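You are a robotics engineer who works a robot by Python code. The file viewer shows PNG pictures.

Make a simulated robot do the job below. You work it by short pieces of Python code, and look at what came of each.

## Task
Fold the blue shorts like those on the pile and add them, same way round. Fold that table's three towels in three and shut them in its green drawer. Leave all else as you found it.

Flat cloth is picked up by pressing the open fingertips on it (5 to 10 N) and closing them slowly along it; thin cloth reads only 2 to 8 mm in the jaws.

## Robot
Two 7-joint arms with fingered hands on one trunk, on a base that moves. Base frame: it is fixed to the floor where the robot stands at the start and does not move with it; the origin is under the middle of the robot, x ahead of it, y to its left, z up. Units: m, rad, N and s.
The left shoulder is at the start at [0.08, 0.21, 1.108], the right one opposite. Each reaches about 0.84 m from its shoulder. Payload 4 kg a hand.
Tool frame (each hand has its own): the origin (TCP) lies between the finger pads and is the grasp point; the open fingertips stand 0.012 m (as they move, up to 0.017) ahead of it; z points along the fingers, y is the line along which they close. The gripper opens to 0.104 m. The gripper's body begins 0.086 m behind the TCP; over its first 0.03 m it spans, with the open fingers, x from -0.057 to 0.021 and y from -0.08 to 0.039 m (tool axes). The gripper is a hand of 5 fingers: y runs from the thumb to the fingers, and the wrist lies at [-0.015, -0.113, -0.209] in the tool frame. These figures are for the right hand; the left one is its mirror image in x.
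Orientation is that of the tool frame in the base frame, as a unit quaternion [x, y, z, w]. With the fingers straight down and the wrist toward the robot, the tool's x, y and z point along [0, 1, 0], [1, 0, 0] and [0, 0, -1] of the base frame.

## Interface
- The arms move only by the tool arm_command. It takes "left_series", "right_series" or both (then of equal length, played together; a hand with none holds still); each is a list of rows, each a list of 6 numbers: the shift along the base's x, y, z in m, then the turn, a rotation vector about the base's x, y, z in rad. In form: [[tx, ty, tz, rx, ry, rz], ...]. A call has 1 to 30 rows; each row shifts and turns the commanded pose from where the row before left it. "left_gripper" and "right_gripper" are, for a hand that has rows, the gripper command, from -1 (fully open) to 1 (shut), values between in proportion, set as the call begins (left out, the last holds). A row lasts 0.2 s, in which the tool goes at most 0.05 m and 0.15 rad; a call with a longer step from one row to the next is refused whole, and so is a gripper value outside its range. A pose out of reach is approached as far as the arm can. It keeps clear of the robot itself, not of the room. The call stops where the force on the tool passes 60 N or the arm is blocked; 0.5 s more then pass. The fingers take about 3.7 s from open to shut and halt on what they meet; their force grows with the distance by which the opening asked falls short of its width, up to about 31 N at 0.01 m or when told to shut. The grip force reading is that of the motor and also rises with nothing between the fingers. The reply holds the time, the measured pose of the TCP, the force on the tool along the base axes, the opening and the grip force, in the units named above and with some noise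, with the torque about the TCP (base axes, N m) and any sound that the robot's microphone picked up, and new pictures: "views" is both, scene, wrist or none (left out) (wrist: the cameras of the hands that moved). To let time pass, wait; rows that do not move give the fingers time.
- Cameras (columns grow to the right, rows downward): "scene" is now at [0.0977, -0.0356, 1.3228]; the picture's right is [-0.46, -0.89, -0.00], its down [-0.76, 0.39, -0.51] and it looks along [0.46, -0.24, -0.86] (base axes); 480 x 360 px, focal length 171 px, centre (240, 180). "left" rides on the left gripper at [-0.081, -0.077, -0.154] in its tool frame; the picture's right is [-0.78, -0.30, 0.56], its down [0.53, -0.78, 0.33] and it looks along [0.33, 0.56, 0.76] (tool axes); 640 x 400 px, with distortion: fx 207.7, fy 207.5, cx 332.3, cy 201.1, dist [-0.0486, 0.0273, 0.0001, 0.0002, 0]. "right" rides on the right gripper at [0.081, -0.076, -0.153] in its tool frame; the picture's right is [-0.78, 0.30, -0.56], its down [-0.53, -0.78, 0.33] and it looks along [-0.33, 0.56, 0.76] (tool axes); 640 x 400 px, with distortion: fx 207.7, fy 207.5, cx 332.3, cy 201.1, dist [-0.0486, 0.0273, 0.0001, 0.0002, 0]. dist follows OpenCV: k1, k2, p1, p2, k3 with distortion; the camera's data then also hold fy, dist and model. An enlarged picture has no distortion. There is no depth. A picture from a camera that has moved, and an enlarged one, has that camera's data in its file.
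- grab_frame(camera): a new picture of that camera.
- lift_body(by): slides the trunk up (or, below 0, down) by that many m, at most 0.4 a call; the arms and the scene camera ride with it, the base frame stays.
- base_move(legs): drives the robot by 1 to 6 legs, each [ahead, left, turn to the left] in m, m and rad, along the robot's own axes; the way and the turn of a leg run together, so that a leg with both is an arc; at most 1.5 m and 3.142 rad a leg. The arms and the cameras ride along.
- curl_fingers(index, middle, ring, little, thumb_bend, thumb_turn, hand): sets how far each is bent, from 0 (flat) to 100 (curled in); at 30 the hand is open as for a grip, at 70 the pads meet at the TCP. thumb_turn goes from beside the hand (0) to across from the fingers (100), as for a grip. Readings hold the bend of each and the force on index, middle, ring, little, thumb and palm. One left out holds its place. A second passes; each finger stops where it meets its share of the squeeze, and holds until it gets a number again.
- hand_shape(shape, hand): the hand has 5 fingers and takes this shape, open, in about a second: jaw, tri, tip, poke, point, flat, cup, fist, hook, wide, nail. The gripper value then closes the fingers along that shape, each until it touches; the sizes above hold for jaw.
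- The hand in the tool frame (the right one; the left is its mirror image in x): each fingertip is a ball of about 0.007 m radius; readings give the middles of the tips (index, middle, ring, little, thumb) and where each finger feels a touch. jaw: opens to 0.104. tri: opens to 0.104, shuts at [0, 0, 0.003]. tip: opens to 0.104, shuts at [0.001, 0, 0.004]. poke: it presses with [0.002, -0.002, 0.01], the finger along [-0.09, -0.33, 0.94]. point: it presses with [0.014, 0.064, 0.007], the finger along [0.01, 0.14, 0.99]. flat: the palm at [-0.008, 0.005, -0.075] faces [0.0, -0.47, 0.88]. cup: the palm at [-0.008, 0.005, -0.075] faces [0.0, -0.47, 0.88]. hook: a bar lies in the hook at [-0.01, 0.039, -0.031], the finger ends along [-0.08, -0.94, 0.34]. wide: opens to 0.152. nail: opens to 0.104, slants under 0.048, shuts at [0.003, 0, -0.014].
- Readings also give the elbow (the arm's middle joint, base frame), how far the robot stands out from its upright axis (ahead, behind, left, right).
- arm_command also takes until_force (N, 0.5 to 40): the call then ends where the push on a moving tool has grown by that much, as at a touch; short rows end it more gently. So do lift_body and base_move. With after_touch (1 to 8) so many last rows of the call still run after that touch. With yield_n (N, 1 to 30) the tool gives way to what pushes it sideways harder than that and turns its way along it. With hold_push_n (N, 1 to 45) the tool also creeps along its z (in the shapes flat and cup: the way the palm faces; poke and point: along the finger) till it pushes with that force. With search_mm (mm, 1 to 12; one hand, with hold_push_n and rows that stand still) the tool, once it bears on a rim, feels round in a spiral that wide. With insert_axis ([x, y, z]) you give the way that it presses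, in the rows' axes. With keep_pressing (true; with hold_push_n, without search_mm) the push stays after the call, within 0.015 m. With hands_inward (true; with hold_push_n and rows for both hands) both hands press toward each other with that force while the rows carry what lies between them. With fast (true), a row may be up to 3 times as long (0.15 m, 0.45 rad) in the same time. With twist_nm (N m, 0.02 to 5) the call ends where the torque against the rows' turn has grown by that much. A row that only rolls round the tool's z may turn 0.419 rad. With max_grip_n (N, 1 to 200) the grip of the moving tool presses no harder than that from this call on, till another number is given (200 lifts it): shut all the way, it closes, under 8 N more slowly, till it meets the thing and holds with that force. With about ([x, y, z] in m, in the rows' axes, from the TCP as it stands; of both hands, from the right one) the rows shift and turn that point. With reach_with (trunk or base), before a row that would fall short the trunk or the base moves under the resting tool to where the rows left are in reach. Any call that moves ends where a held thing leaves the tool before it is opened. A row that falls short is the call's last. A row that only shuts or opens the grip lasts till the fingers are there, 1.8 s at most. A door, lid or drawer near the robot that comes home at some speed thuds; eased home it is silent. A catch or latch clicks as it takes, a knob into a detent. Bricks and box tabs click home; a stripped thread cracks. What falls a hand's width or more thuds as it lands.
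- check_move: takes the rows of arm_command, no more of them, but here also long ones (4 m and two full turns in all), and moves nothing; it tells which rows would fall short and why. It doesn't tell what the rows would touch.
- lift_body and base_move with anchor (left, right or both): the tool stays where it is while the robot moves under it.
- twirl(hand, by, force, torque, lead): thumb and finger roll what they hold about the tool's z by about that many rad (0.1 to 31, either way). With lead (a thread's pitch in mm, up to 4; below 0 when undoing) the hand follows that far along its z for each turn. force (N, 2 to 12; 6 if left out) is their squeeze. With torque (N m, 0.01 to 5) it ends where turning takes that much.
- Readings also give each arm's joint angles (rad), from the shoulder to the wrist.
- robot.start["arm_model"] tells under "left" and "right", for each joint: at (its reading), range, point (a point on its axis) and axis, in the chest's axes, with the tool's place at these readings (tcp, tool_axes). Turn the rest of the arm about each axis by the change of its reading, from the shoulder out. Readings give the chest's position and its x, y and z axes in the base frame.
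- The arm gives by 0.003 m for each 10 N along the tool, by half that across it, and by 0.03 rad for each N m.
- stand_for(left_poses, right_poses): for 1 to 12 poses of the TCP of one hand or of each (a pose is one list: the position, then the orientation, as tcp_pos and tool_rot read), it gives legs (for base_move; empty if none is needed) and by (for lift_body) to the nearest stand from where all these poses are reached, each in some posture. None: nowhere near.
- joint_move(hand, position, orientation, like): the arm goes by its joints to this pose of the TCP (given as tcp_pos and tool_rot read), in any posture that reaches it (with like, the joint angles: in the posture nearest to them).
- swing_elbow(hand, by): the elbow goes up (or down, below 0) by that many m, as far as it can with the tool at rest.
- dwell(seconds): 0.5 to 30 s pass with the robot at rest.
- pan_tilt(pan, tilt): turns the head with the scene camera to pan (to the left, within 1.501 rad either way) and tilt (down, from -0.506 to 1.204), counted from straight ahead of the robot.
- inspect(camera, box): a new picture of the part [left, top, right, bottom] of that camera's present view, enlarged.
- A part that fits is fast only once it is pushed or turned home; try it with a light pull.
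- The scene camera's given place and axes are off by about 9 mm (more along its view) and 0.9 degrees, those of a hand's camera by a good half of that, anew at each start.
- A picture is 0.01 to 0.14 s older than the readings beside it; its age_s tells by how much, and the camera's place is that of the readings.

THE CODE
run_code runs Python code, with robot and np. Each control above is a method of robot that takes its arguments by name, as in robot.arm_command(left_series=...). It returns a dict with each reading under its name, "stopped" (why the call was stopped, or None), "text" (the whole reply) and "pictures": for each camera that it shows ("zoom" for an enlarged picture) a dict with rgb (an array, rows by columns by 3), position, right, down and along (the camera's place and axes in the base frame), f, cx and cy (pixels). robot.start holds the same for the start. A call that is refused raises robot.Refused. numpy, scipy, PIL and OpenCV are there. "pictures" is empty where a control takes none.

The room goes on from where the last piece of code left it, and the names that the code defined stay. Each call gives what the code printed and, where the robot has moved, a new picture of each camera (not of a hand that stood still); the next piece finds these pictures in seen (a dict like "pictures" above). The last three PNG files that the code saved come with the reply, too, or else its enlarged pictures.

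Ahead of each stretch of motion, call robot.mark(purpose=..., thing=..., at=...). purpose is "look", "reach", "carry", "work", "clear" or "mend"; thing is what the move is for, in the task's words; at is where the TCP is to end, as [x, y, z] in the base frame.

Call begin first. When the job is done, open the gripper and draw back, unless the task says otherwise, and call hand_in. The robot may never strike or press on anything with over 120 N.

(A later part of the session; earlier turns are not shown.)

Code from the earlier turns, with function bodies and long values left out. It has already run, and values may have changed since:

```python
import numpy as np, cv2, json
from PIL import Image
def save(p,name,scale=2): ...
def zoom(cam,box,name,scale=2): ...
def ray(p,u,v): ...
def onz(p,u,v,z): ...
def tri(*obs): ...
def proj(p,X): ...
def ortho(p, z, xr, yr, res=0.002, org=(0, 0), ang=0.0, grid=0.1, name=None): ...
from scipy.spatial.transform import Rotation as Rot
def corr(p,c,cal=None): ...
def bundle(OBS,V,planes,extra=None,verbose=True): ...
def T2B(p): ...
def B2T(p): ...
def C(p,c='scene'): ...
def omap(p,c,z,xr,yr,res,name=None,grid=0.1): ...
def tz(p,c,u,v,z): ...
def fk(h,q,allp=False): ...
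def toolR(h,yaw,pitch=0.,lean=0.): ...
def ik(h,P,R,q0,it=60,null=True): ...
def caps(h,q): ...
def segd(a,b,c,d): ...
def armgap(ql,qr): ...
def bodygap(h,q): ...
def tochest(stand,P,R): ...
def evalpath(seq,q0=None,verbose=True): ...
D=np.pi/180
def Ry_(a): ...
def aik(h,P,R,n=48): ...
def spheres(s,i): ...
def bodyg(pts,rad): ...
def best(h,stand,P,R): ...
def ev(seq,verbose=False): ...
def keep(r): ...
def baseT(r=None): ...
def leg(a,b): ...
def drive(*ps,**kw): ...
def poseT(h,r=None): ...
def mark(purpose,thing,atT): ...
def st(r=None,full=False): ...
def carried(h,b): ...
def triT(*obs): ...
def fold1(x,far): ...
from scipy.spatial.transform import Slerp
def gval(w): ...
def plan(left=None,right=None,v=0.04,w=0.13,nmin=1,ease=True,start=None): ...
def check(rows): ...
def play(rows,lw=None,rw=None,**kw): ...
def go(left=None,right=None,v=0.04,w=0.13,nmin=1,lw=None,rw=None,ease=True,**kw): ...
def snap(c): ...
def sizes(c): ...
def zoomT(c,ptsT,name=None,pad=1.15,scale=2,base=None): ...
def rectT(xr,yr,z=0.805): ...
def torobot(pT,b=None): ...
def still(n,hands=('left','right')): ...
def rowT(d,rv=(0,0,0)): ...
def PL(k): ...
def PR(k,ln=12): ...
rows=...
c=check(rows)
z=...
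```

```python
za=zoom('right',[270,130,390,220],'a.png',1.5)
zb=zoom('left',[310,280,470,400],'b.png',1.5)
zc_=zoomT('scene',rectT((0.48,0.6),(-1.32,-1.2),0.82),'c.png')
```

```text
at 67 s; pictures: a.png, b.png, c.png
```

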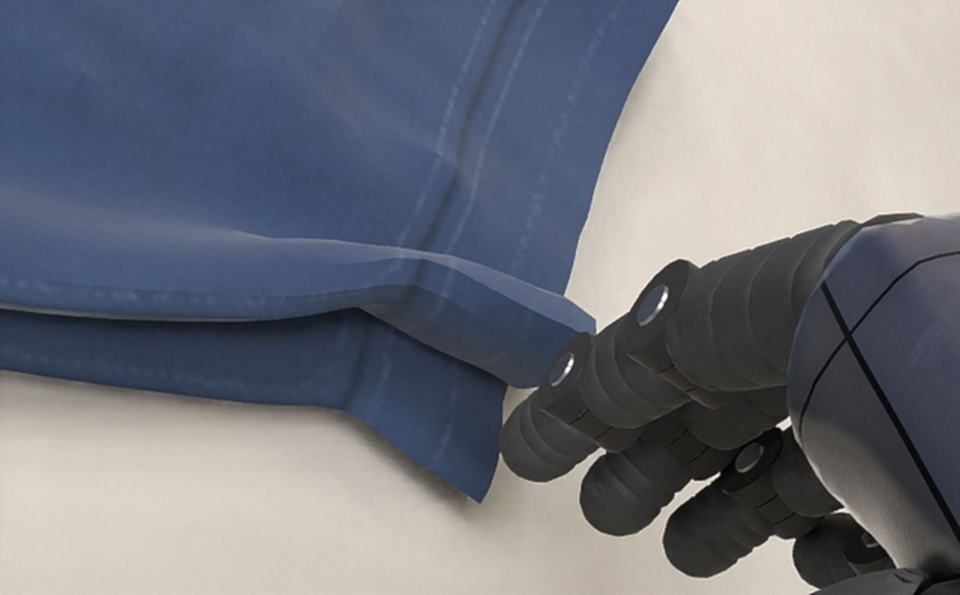

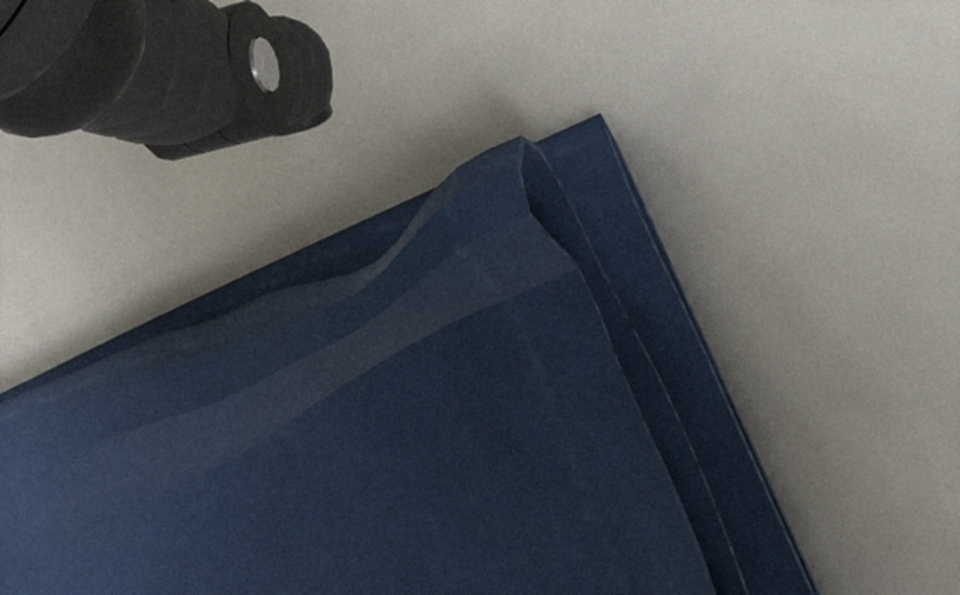

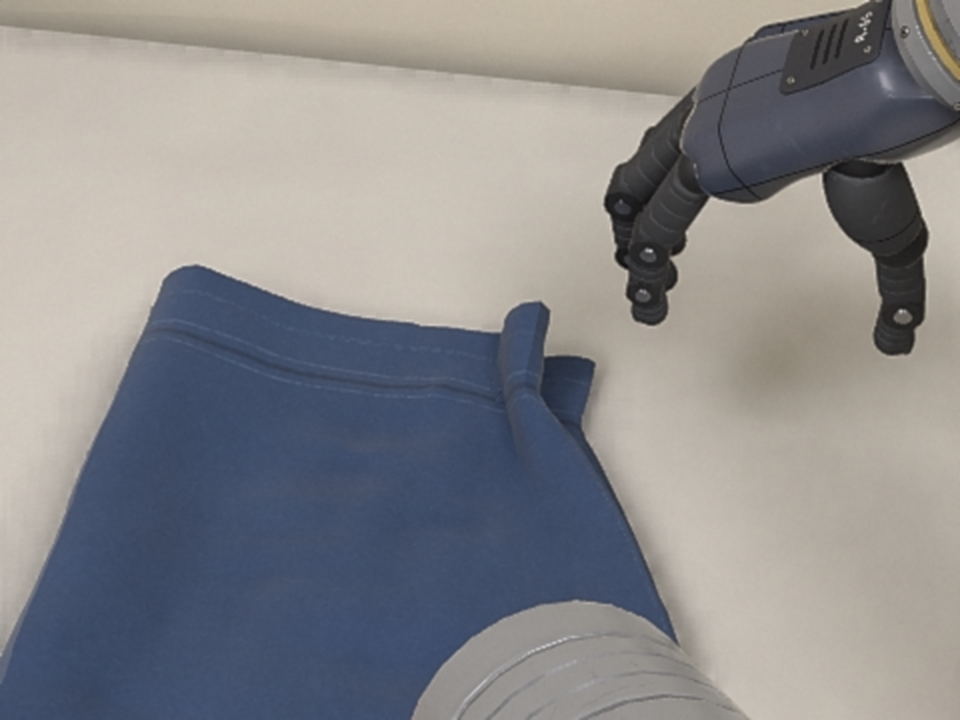

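```python
def pair(c,ang,sep,z,pitch,sp=12*D):
    # two hands side by side; ang: direction they face (table frame)
    l=np.array([-np.sin(ang),np.cos(ang),0]);c=np.array([c[0],c[1],z]);Rp=Rot.from_rotvec(-l*pitch).as_matrix()
    return (c+l*sep/2,Rp@toolR('left',ang-sp)),(c-l*sep/2,Rp@toolR('right',ang+sp))
print(pair((0.3,-1.25),0,0.2,0.81,0.5)[0])
def srch(f,lo,hi,n=1500,seed=0):
    rg=np.random.default_rng(seed);lo,hi=np.array(lo,float),np.array(hi,float);bs=(-2,None)
    for k in range(n):
        x=rg.uniform(lo,hi) if (k<n//2 or bs[0]<-0.9) else np.clip(bs[1]+rg.normal(size=len(lo))*(hi-lo)*0.07,lo,hi)
        s=ev(f(x))
        if s>bs[0]:bs=(s,x)
    print('best',bs)
    if bs[1] is not None: ev(f(bs[1]),True)
    return bs[1]
def lay(x):
    s=(x[0],x[1],x[2]*D,x[3])
    return [(s,*pair((0.262,y),-90*D,0.207,z,p*D)) for y,z,p in ((-1.975,1.09,20),(-1.85,0.99,28),(-1.715,0.855,42))]
x=srch(lay,[-0.35,-1.75,-75,1.15],[-0.15,-1.2,-20,1.38])
def pick(x):
    s=(x[0],x[1],x[2]*D,x[3])
    return [(s,*pair((0.305,-1.248),0,0.207,z,p*D)) for z,p in ((0.812,0),(1.09,20))]
x=srch(pick,[-0.35,-1.4,-30,1.15],[-0.15,-1.0,10,1.38])
```

```text
(array([ 0.3 , -1.15,  0.81]), array([[ 0.1825,  0.8584,  0.4794],
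       [ 0.9781, -0.2079,  0.    ],
       [ 0.0997,  0.4689, -0.8776]]))
best (np.float64(0.03014266568542294), array([ -0.1895,  -1.3622, -68.8098,   1.2279]))
d0.576 m0.71 ph0.4 ez1.16 bg0.12 [ 0.4  1.4 -0.4  0.4  1.1 -1.1 -0.9] | d0.558 m0.69 ph0.4 ez1.14 bg0.04 [-0.5  1.3 -0.4  0.6 -0.4 -1.3  0.9] gap 0.030
d0.484 m0.92 ph0.4 ez1.02 bg0.11 [ 0.8  0.8 -0.5  1.1  1.2 -1.1 -1. ] | d0.508 m0.54 ph0.4 ez1.03 bg0.02 [-0.7  0.9 -0.5  1.  -0.7 -1.5  1.1] gap 0.030
d0.488 m0.54 ph0.4 ez0.95 bg0.08 [ 1.3  0.5 -0.8  1.1  1.7 -1.1 -1.7] | d0.558 m0.33 ph1.1 ez1.04 bg0.01 [-0.9  0.9 -1.3  0.6 -0.4 -1.7  1.8] gap 0.030
best (np.float64(0.03014266568542283), array([ -0.3106,  -1.2582, -22.3836,   1.2237]))
d0.408 m0.82 ph0.4 ez0.95 bg0.08 [ 1.   0.4 -0.9  1.5  0.3 -1.1  0.1] | d0.560 m0.87 ph0.4 ez1.03 bg0.04 [-0.4  0.9 -0.5  0.6  0.3 -0.8  0.1] gap 0.030
d0.291 m0.40 ph0.4 ez0.99 bg0.10 [ 0.8  0.8 -0.6  2.   0.3 -1.6  0.2] | d0.459 m0.75 ph0.4 ez1.06 bg0.05 [-0.3  1.  -0.5  1.3  0.2 -1.3  0.2] gap 0.030
at 67 s; pictures: none, as the robot has not moved
```

```python
def remap(pose,frm,to):
    Rz=Rot.from_euler('z',to[2]-frm[2]).as_matrix()
    return Rz@(np.array(pose[0])-np.array([frm[0],frm[1],0]))+np.array([to[0],to[1],0]),Rz@pose[1]
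SP=(-0.23,-1.24,-8*D);b=baseT()
pl,pr=pair((0.305,-1.248),0,0.215,0.90,0)
pl,pr=remap(pl,SP,b),remap(pr,SP,b);print(pl[0],pr[0])
l0,r0=poseT('left'),poseT('right')
def mid(a,b,k,dz=0):
    return a[0]+(b[0]-a[0])*k+np.array([0,0,dz]),Slerp([0,1],Rot.from_matrix([a[1],b[1]]))(k).as_matrix()
rows=plan(left=[mid(l0,pl,0.25,0.03),mid(l0,pl,0.7,0.02),pl],right=[mid(r0,pr,0.1,0.03),mid(r0,pr,0.5,0.03),pr])
c=check(rows)
if 'every row is in reach' in c['text']:
    mark('reach','blue shorts, cross fold line',[0.305,-1.14,0.96])
    play(rows,lw=0.08,rw=0.08)
    keep(robot.lift_body(by=0.06))
    drive(SP)
    r=keep(robot.pan_tilt(pan=-0.15,tilt=0.95));st(full=True)
    z=zoomT('scene',rectT((0.05,0.6),(-1.44,-1.05)),'a.png')
    S7,L7,R7=z,snap('left'),snap('right')
    Image.fromarray(np.hstack([omap(p,c,0.815,(0.0,0.65),(-1.47,-1.03),0.001,grid=0.05) for p,c in ((z,'scene'),(L7,'left'),(R7,'right'))])).save('o.png')
```

```text
[ 0.0698 -0.9559  0.9   ] [ 0.2281 -1.1014  0.9   ]
check: 18 rows; every row is in reach
left fingertips at the last pose, as now bent (base frame): [[0.392, -0.972, 0.896], [0.385, -0.956, 0.896], [0.379, -0.941, 0.9], [0.372, -0.927, 0.915], [0.304, -1.007, 0.897]]
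right fingertips at the last pose, as now bent (base frame): [[0.503, -1.119, 0.896], [0.516, -1.13, 0.896], [0.528, -1.14, 0.9], [0.541, -1.15, 0.915], [0.446, -1.195, 0.897]]
legs [[ 0.038  0.179 -0.828]] -> [-0.2283 -1.241  -0.148 ] stopped None
t 77.3 stopped None baseT [-0.2283 -1.2409 -0.148 ] chest z 1.2191
  left posT [ 0.3057 -1.1468  0.9599] z [-0. -0. -1.] y [ 0.98 -0.21 -0.  ] F [ 2.7  1.7 -0.5] w 0.0819 gf 0.0 ff [0.0, 0.0, 0.0, 0.0, 0.0, 0.0] elbz 1.034
     q [0.82, 0.929, -1.243, 1.864, 0.572, -1.501, 0.658] bend [39.0, 39.0, 39.0, 39.0, 38.0, 99.0] tips [[-0.006, 0.0473, 0.0044], [0.0104, 0.047, 0.0038], [0.027, 0.048, 0.0004], [0.0437, 0.0473, -0.0151], [0.0, -0.0473, 0.0031]]
  right posT [ 0.3018 -1.3618  0.9598] z [ 0. -0. -1.] y [ 0.98  0.2  -0.  ] F [ 1.2  1.4 -0.1] w 0.0803 gf 0.0 ff [0.0, 0.0, 0.0, 0.0, 0.0, 0.0] elbz 1.009
     q [0.323, 0.838, -0.922, 1.641, 0.464, -1.499, 0.412] bend [39.0, 39.0, 39.0, 40.0, 39.0, 99.0] tips [[0.0059, 0.047, 0.0043], [-0.0113, 0.0477, 0.0034], [-0.0271, 0.0461, 0.0003], [-0.0431, 0.0482, -0.0154], [-0.0001, -0.0477, 0.0026]]
at 77 s; pictures: scene, right, left, a.png, o.png
```

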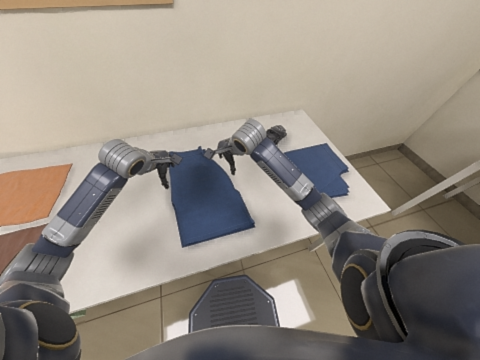

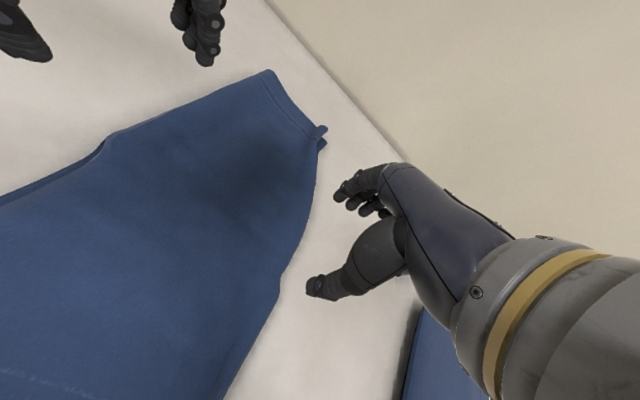

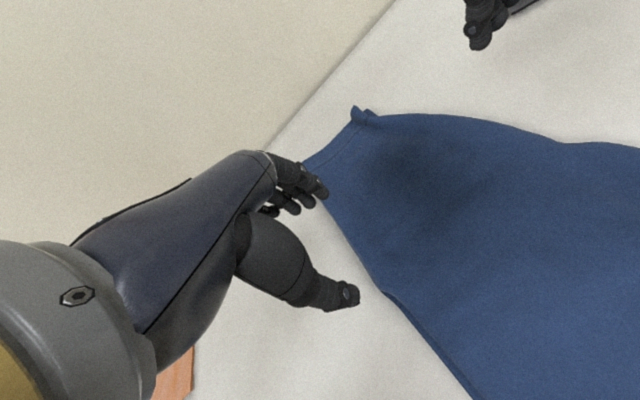

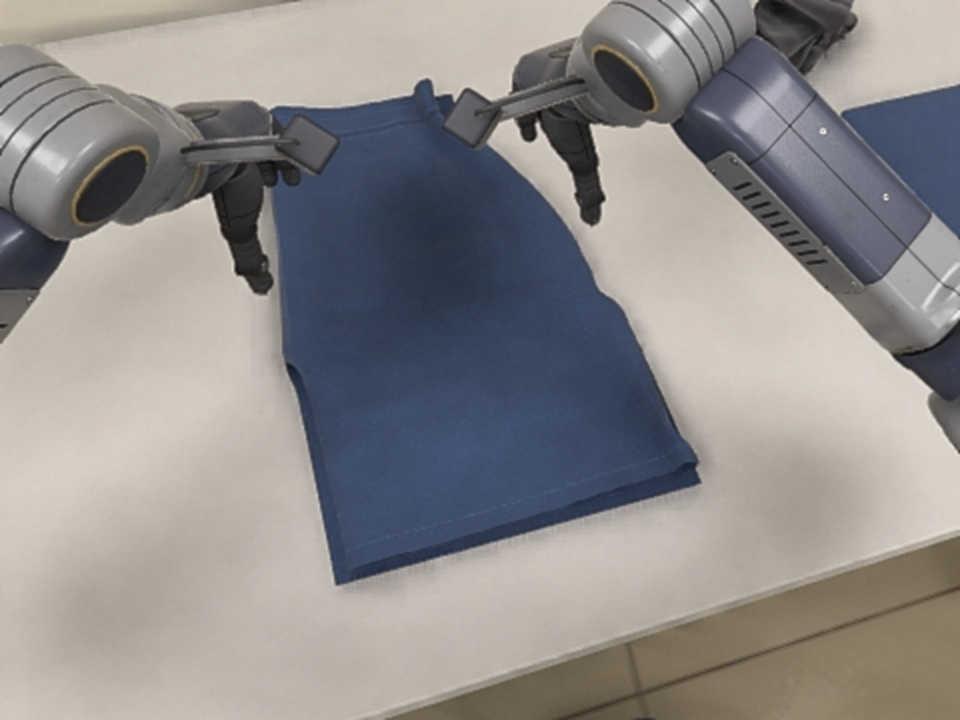

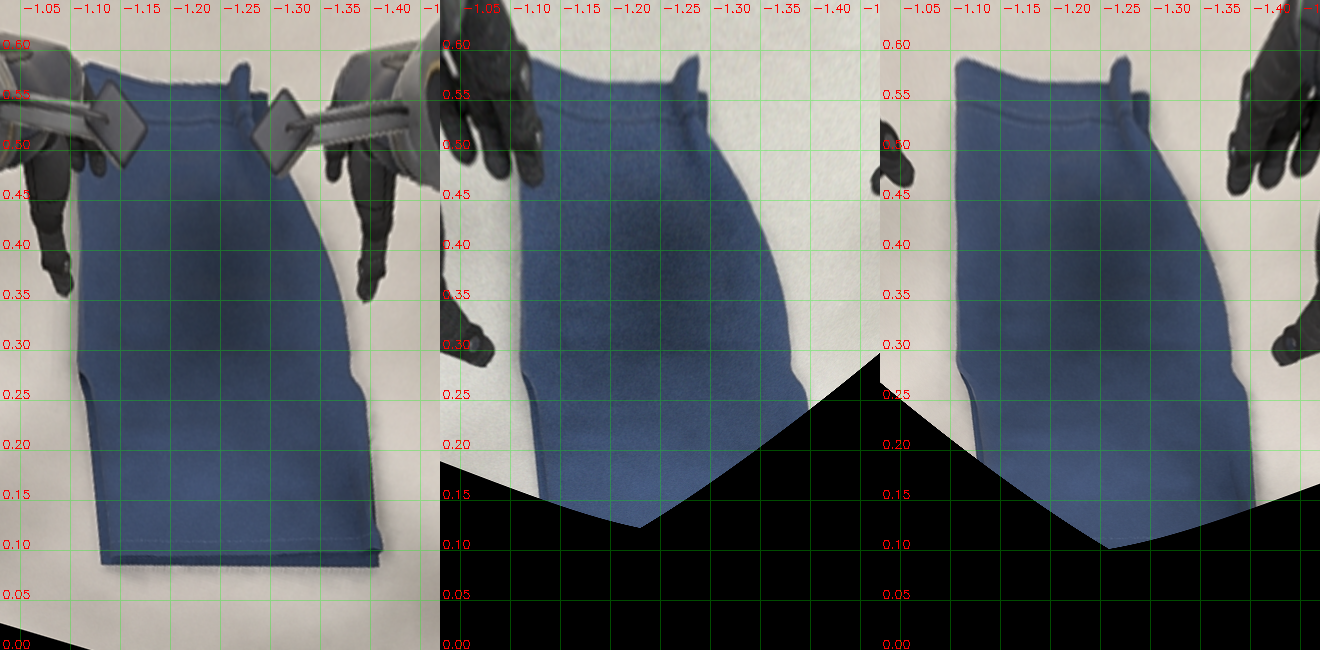

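```python
pl,pr=pair((0.305,-1.249),0,0.203,0.818,0,10*D)
mark('reach','blue shorts, cross fold line',[0.305,-1.148,0.813])
up=lambda p,dz:(np.array(p[0])+np.array([0,0,dz]),p[1])
r=go(left=[up(pl,0.025),pl],right=[up(pr,0.025),pr],v=0.03)
st()
r=keep(robot.arm_command(**still(7),hold_push_n=9));st()
```

```text
t 78.9 stopped None baseT [-0.2283 -1.2409 -0.148 ] chest z 1.2189
  left posT [ 0.3046 -1.1473  0.8178] z [-0.   -0.01 -1.  ] y [ 0.98 -0.18  0.  ] F [ 0.3 -0.5  2.2] w 0.0819 gf 0.0 ff [0.1, 0.0, 0.1, 0.0, 0.0, 0.0] elbz 0.978
  right posT [ 0.3045 -1.3511  0.8181] z [ 0.  0. -1.] y [0.99 0.17 0.  ] F [1.  0.6 1.4] w 0.0803 gf 0.1 ff [0.0, 0.0, 0.1, 0.0, 0.0, 0.0] elbz 0.964
  >> ["left joints allow a turn about the tool's z of: [3.316, -1.571]", "right joints allow a turn about the tool's z of: [2.094, -1.92]"]
t 80.8 stopped None baseT [-0.2283 -1.2409 -0.148 ] chest z 1.2189
  left posT [ 0.3046 -1.1475  0.8146] z [ 0.01 -0.01 -1.  ] y [ 0.98 -0.18  0.01] F [0.3 1.  9. ] w 0.0783 gf 2.4 ff [0.0, 0.0, 0.1, 0.0, 0.1, 0.1] elbz 0.977
  right posT [ 0.3054 -1.3506  0.8147] z [ 0.01  0.   -1.  ] y [0.99 0.17 0.01] F [-1.  -1.5 10.1] w 0.0793 gf 0.0 ff [0.0, 0.0, 0.0, 0.0, 0.0, 0.1] elbz 0.963
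  >> ["left joints allow a turn about the tool's z of: [3.316, -1.571]", "right joints allow a turn about the tool's z of: [2.094, -1.92]"]
at 81 s; pictures: scene, right, left
```

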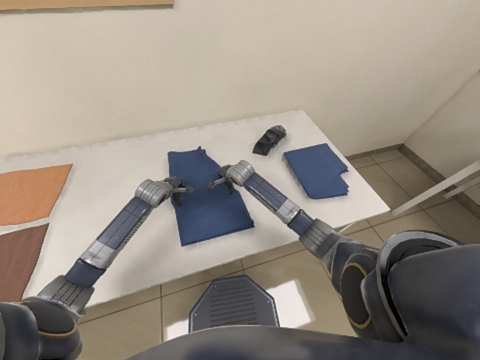

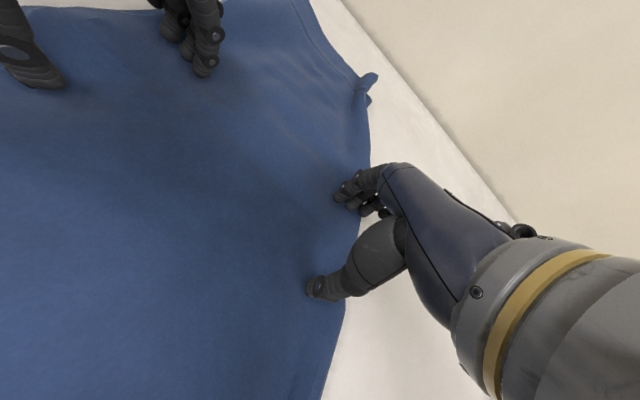

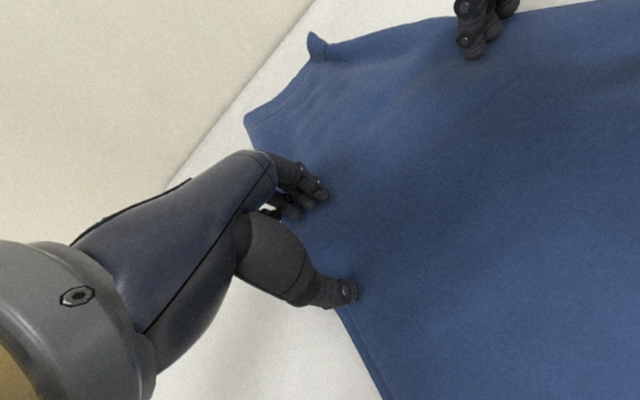

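```python
mark('work','blue shorts, pinch the cross line',[0.305,-1.148,0.814])
r=keep(robot.arm_command(**still(17),left_gripper=1,right_gripper=1,hold_push_n=9));st(full=True)
z=zoomT('scene',rectT((0.05,0.6),(-1.44,-1.05)),'a.png')
zoom('left',[240,150,420,320],'b.png',1.2);zoom('right',[260,160,440,320],'c.png',1.2);
```

```text
t 88.1 stopped None baseT [-0.2283 -1.2409 -0.148 ] chest z 1.2189
  left posT [ 0.3057 -1.1478  0.8153] z [ 0.01 -0.   -1.  ] y [ 0.99 -0.17  0.01] F [0.2 0.5 8.9] w 0.0081 gf 30.9 ff [0.0, 0.1, 0.0, 0.1, 0.0, 0.0] elbz 0.977
     q [0.962, 0.634, -1.511, 1.656, 0.257, -1.134, 0.653] bend [62.0, 66.0, 70.0, 71.0, 69.0, 100.0] tips [[-0.0075, 0.0157, 0.0043], [0.0118, 0.0125, 0.0038], [0.028, 0.0067, 0.001], [0.0417, 0.0085, -0.0115], [-0.0055, 0.0002, -0.0024]]
  right posT [ 0.3048 -1.3493  0.8167] z [ 0.01  0.01 -1.  ] y [0.98 0.17 0.01] F [-0.1  2.1  9.3] w 0.0 gf 31.4 ff [0.1, 0.0, 0.0, 0.0, 0.1, 0.0] elbz 0.963
     q [0.346, 0.585, -1.044, 1.421, 0.255, -1.114, 0.417] bend [68.0, 70.0, 72.0, 72.0, 66.0, 100.0] tips [[0.0072, 0.0055, 0.0054], [-0.0073, 0.0052, 0.004], [-0.0276, -0.0008, -0.0003], [-0.0429, 0.0014, -0.0121], [0.0016, -0.0129, 0.0031]]
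  >> ["left joints allow a turn about the tool's z of: [3.316, -1.571]", "right joints allow a turn about the tool's z of: [2.094, -1.92]"]
at 88 s; pictures: scene, right, left, a.png, b.png, c.png
```

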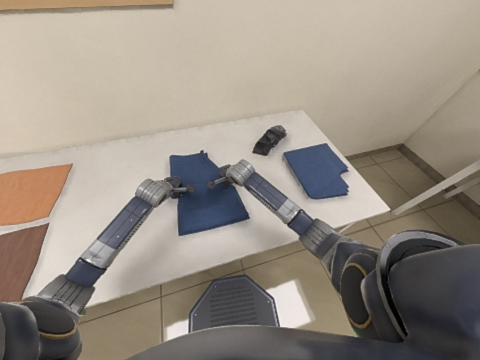

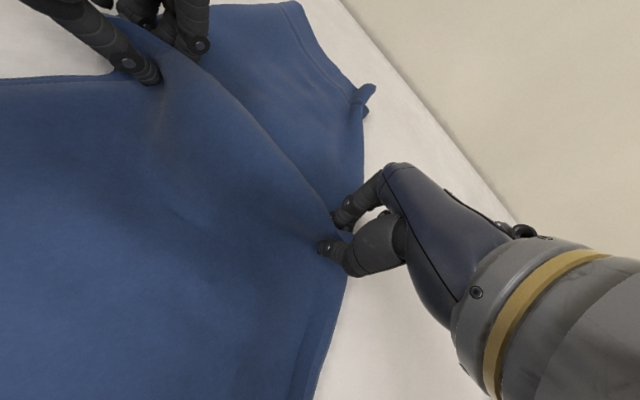

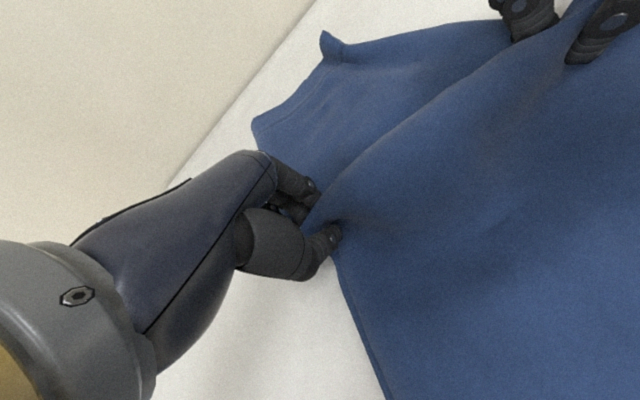

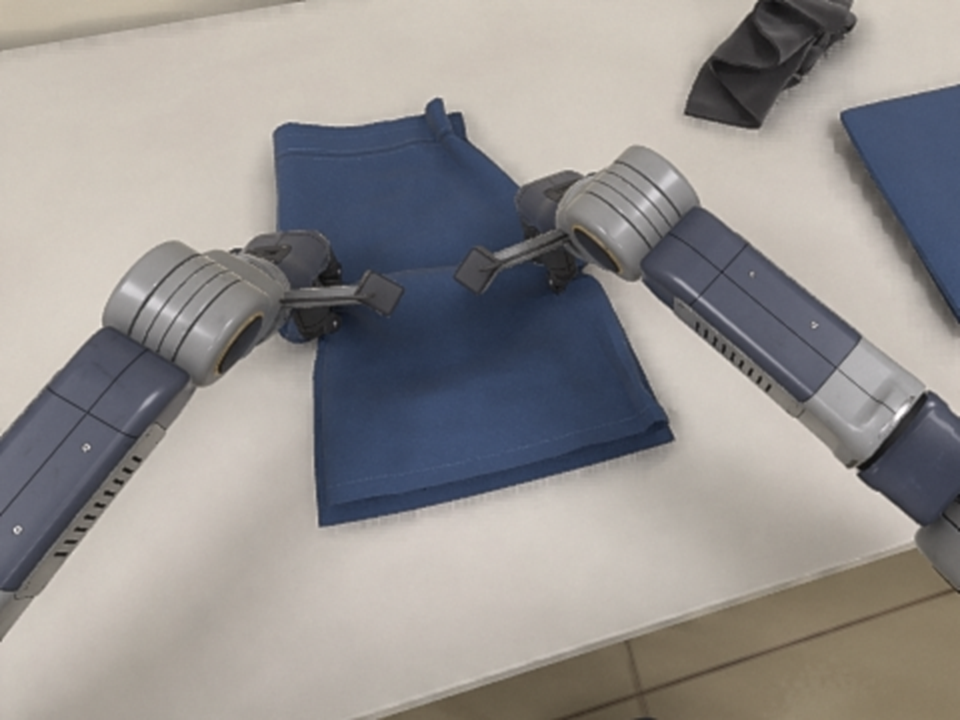

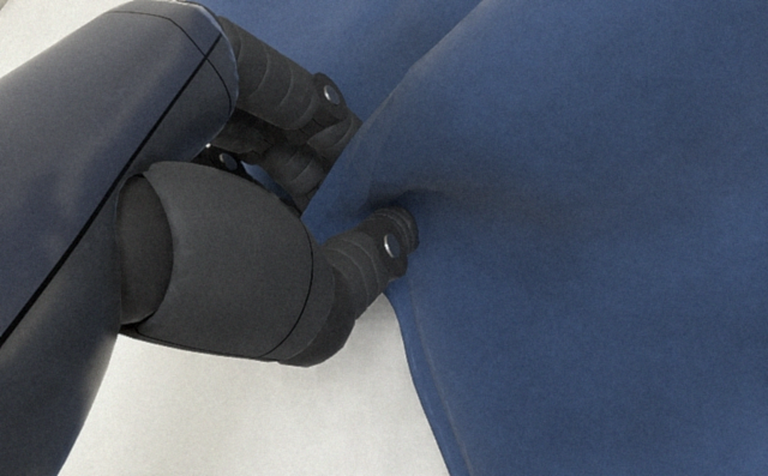

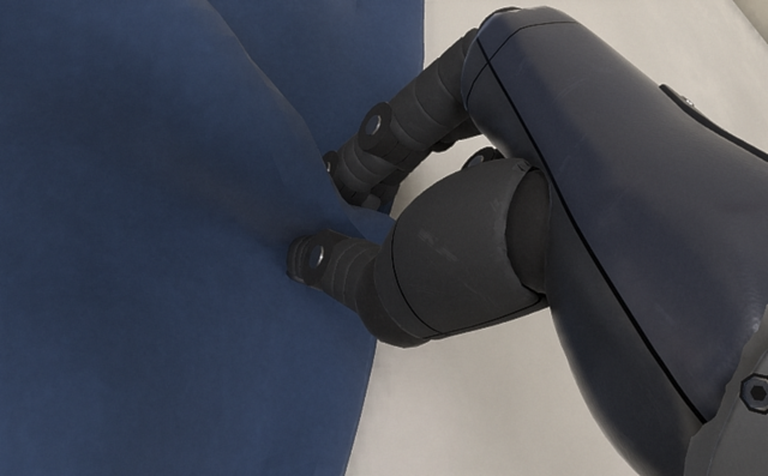

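```python
mark('work','blue shorts, lift at the cross line',[0.305,-1.148,0.93])
r=go(left=[pair((0.305,-1.249),0,0.203,0.93,5*D,10*D)[0]],right=[pair((0.305,-1.249),0,0.203,0.93,5*D,10*D)[1]],v=0.015)
st()
z=zoomT('scene',rectT((0.05,0.6),(-1.44,-1.05)),'a.png')
```

```text
t 90.4 stopped None baseT [-0.2283 -1.2409 -0.148 ] chest z 1.219
  left posT [ 0.3039 -1.147   0.9249] z [ 0.07  0.01 -1.  ] y [ 0.98 -0.18  0.07] F [ 1.2 -0.9 -2.7] w 0.0047 gf 30.6 ff [0.0, 0.1, 0.0, 0.0, 0.0, 0.0] elbz 1.004
  right posT [ 0.3048 -1.3511  0.9254] z [ 0.08 -0.   -1.  ] y [0.98 0.17 0.08] F [ 2.2  1.  -1.9] w 0.0 gf 30.9 ff [0.0, 0.1, 0.1, 0.1, 0.0, 0.2] elbz 0.983
  >> ["left joints allow a turn about the tool's z of: [3.665, -0.873]", "right joints allow a turn about the tool's z of: [2.967, -2.967]"]
at 90 s; pictures: scene, right, left, a.png
```

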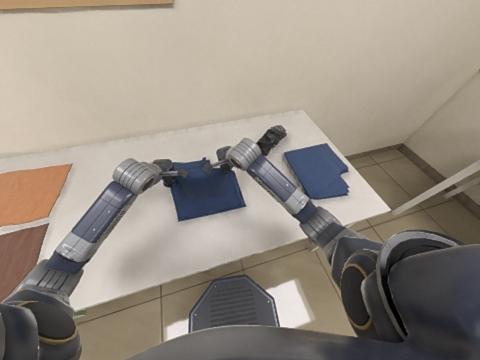

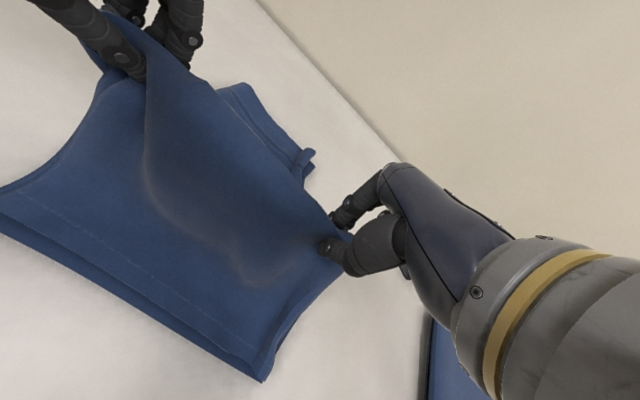

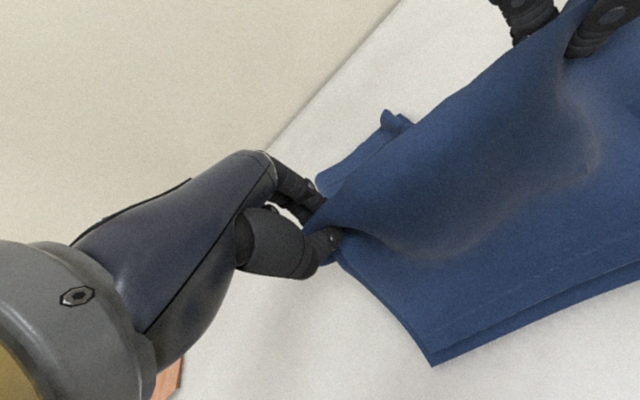

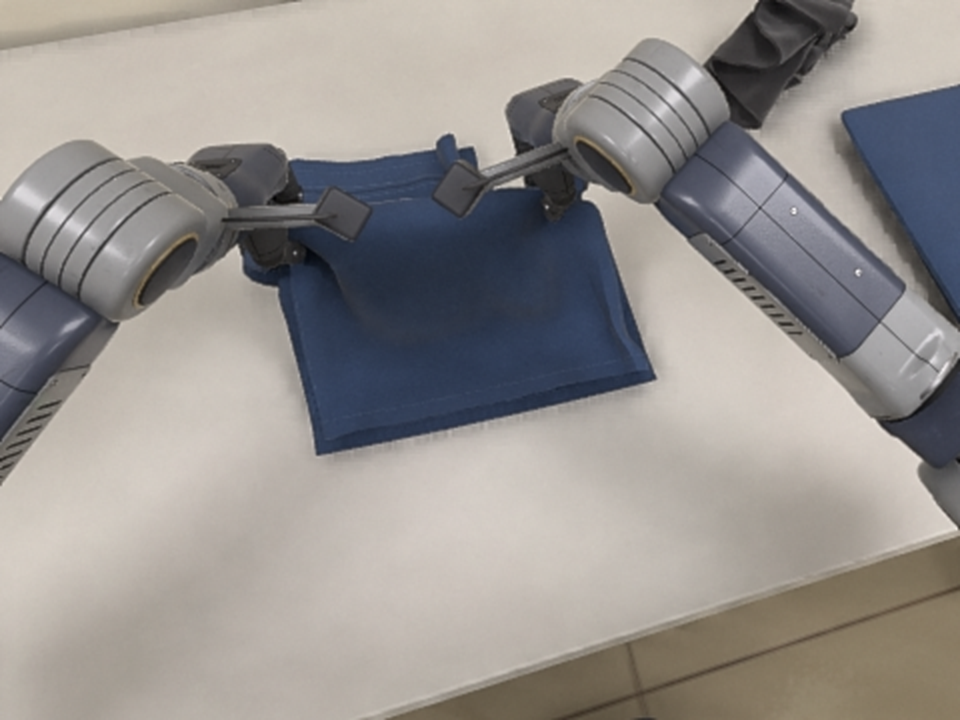

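```python
mark('carry','blue shorts to the pile',[0.32,-1.15,1.11])
a=pair((0.305,-1.249),0,0.208,1.04,15*D,10*D);b2=pair((0.325,-1.235),-14*D,0.21,1.11,20*D,10*D)
rows=plan(left=[a[0],b2[0]],right=[a[1],b2[1]],v=0.025)
c=check(rows)
if 'every row is in reach' in c['text']:
    play(rows)
    SL=(-0.155,-1.37,-68*D)
    ev([((*SL,1.22),*pair((0.262,y),-90*D,0.21,z,p*D,10*D)) for y,z,p in ((-1.975,1.09,20),(-1.85,0.99,28),(-1.715,0.855,42))],True)
    mark('carry','blue shorts to the pile',carried('left',SL))
    drive(SL);st()
    z=zoomT('scene',rectT((0.05,0.5),(-2.0,-1.6))+[poseT('left')[0],poseT('right')[0]],'a.png')
```

```text
check: 9 rows; every row is in reach
left fingertips at the last pose, as now bent (base frame): [[0.603, -1.225, 1.109], [0.608, -1.208, 1.109], [0.611, -1.189, 1.113], [0.617, -1.176, 1.125], [0.589, -1.215, 1.11]]
right fingertips at the last pose, as now bent (base frame): [[0.515, -1.398, 1.106], [0.511, -1.411, 1.107], [0.5, -1.429, 1.111], [0.494, -1.443, 1.124], [0.496, -1.398, 1.102]]
d0.549 m0.87 ph0.4 ez1.12 bg0.11 [ 0.4  1.3 -0.4  0.7  1.  -1.1 -0.7] | d0.524 m0.55 ph0.4 ez1.10 bg0.05 [-0.4  1.2 -0.4  0.9 -0.4 -1.5  0.8] gap 0.027
d0.452 m0.93 ph0.4 ez0.99 bg0.10 [ 0.8  0.8 -0.6  1.3  1.2 -1.1 -0.8] | d0.472 m0.44 ph0.4 ez1.00 bg0.03 [-0.6  0.8 -0.5  1.2 -0.7 -1.6  1.1] gap 0.027
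d0.455 m0.36 ph0.4 ez0.94 bg0.08 [ 1.5  0.4 -1.   1.3  1.7 -1.1 -1.6] | d0.525 m0.27 ph0.6 ez0.98 bg0.02 [-0.8  0.7 -0.9  0.9 -0.8 -1.7  1.7] gap 0.027
legs [[ 0.144 -0.059 -1.039]] -> [-0.1559 -1.367  -1.198 ] stopped None
t 96.5 stopped None baseT [-0.1559 -1.367  -1.198 ] chest z 1.2185
  left posT [ 0.2244 -1.8162  1.1099] z [ 0.09 -0.33 -0.94] y [ 0.09 -0.93  0.34] F [-1.7 -1.5 -1. ] w 0.0044 gf 30.9 ff [0.1, 0.0, 0.0, 0.0, 0.1, 0.0] elbz 1.077
  right posT [ 0.0246 -1.8748  1.1105] z [ 0.1  -0.33 -0.94] y [ 0.42 -0.84  0.34] F [ 4.8  0.1 -1.1] w 0.0 gf 31.1 ff [0.0, 0.0, 0.0, 0.1, 0.0, 0.0] elbz 1.062
at 98 s; pictures: scene, right, left, a.png
```

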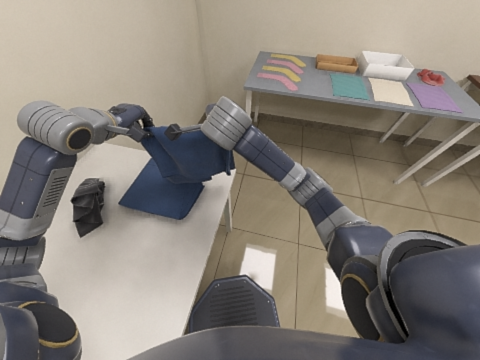

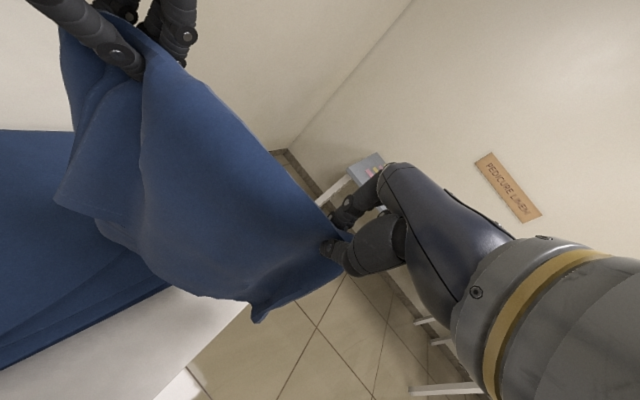

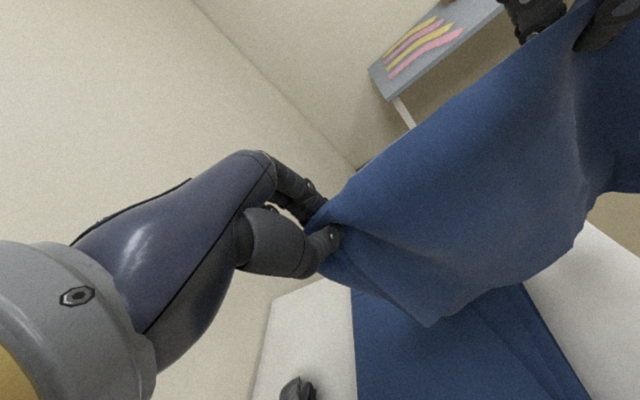

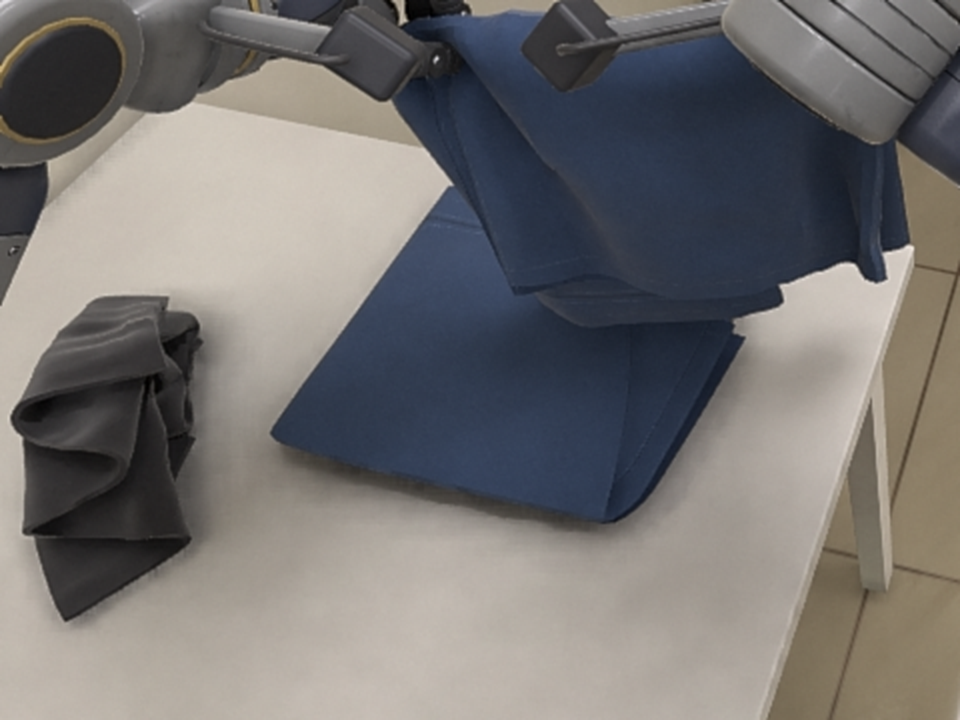

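```python
def LP(y,z,p,x=0.272,sep=0.208): return pair((x,y),-90*D,sep,z,p*D,10*D)
W=[LP(-1.95,1.11,20,0.24),LP(-1.99,1.09,20),LP(-1.95,1.055,22),LP(-1.875,1.005,26)]
rows=plan(left=[w[0] for w in W],right=[w[1] for w in W],v=0.02)
c=check(rows)
if 'every row is in reach' in c['text']:
    mark('carry','blue shorts onto the pile',W[-1][0][0])
    play(rows);st()
    z=zoomT('scene',rectT((0.05,0.5),(-2.0,-1.6))+[poseT('left')[0],poseT('right')[0]],'a.png')
```

```text
check: 20 rows; every row is in reach
left fingertips at the last pose, as now bent (base frame): [[0.477, -1.959, 1.006], [0.495, -1.959, 1.006], [0.514, -1.956, 1.009], [0.528, -1.959, 1.022], [0.481, -1.943, 1.006]]
right fingertips at the last pose, as now bent (base frame): [[0.289, -1.915, 1.002], [0.276, -1.916, 1.004], [0.255, -1.909, 1.008], [0.241, -1.904, 1.02], [0.282, -1.899, 0.997]]
t 102.7 stopped None baseT [-0.1559 -1.367  -1.198 ] chest z 1.2193
  left posT [ 0.3759 -1.8752  1.0044] z [ 0.   -0.44 -0.9 ] y [-0.18 -0.88  0.43] F [-1.  -0.7 -1.8] w 0.0044 gf 31.1 ff [0.0, 0.1, 0.0, 0.0, 0.0, 0.0] elbz 1.036
  right posT [ 0.1683 -1.8747  1.0045] z [-0.   -0.44 -0.9 ] y [ 0.18 -0.88  0.44] F [ 3.9 -2.8  0.7] w 0.0 gf 30.9 ff [0.0, 0.0, 0.1, 0.0, 0.1, 0.0] elbz 1.07
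  >> ["left joints allow a turn about the tool's z of: [1.222, -3.316]", "right joints allow a turn about the tool's z of: [1.047, -2.618]"]
at 103 s; pictures: scene, right, left, a.png
```

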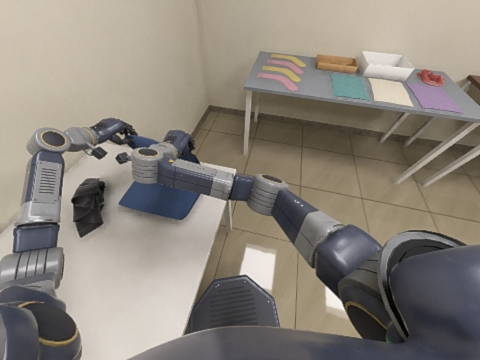

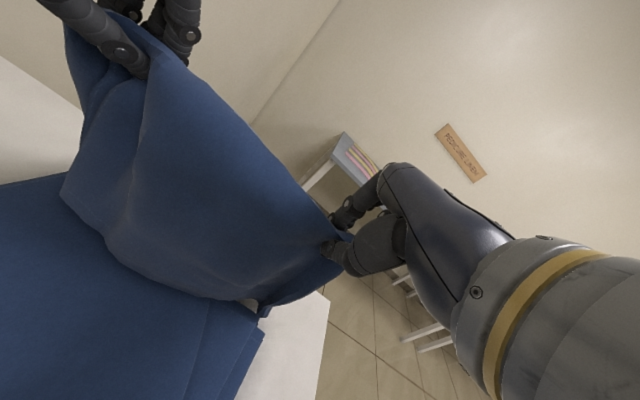

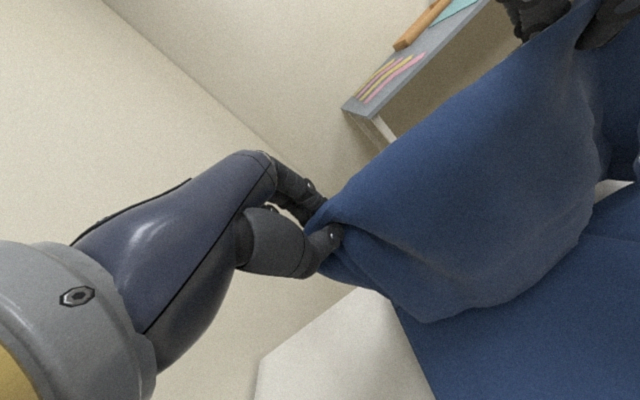

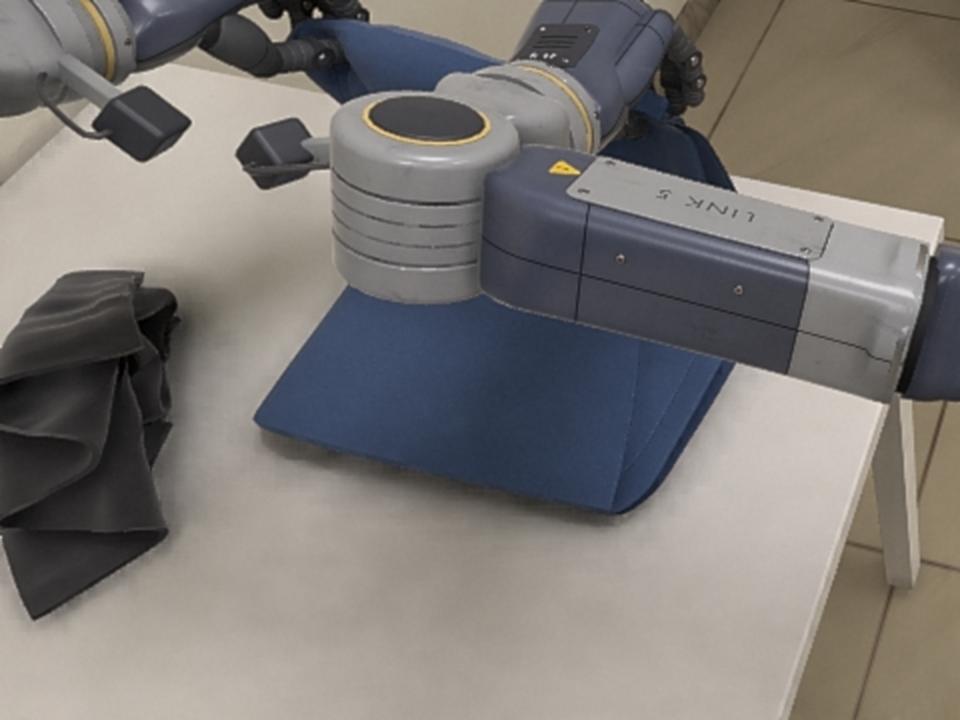

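```python
W=[LP(-1.82,0.975,29),LP(-1.765,0.93,34),LP(-1.722,0.875,40)]
rows=plan(left=[w[0] for w in W],right=[w[1] for w in W],v=0.018)
c=check(rows)
if 'every row is in reach' in c['text']:
    mark('carry','blue shorts onto the pile',W[-1][0][0])
    play(rows);st()
    z=zoomT('scene',rectT((0.05,0.5),(-2.0,-1.6),0.84),'a.png')
    omap(z,'scene',0.845,(0.0,0.55),(-2.05,-1.55),0.0008,'o.png',grid=0.05)
```

```text
check: 13 rows; every row is in reach
left fingertips at the last pose, as now bent (base frame): [[0.504, -1.807, 0.881], [0.522, -1.808, 0.88], [0.54, -1.805, 0.881], [0.555, -1.804, 0.894], [0.508, -1.792, 0.877]]
right fingertips at the last pose, as now bent (base frame): [[0.316, -1.765, 0.874], [0.303, -1.766, 0.876], [0.281, -1.758, 0.879], [0.268, -1.75, 0.891], [0.307, -1.751, 0.866]]
t 106.1 stopped None baseT [-0.1559 -1.367  -1.198 ] chest z 1.2192
  left posT [ 0.3753 -1.7211  0.875 ] z [-0.   -0.64 -0.77] y [-0.17 -0.76  0.63] F [-0.8 -1.7  0.1] w 0.0044 gf 31.2 ff [0.0, 0.0, 0.0, 0.0, 0.0, 0.0] elbz 0.934
  right posT [ 0.1679 -1.7218  0.876 ] z [ 0.01 -0.64 -0.77] y [ 0.17 -0.75  0.63] F [ 2.2 -1.5  0.9] w 0.0 gf 30.4 ff [0.1, 0.0, 0.0, 0.0, 0.0, 0.0] elbz 1.012
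  >> ["left joints allow a turn about the tool's z of: [2.269, -1.047]", "right joints allow a turn about the tool's z of: [0.698, -3.491]"]
at 107 s; pictures: scene, right, left, a.png, o.png
```

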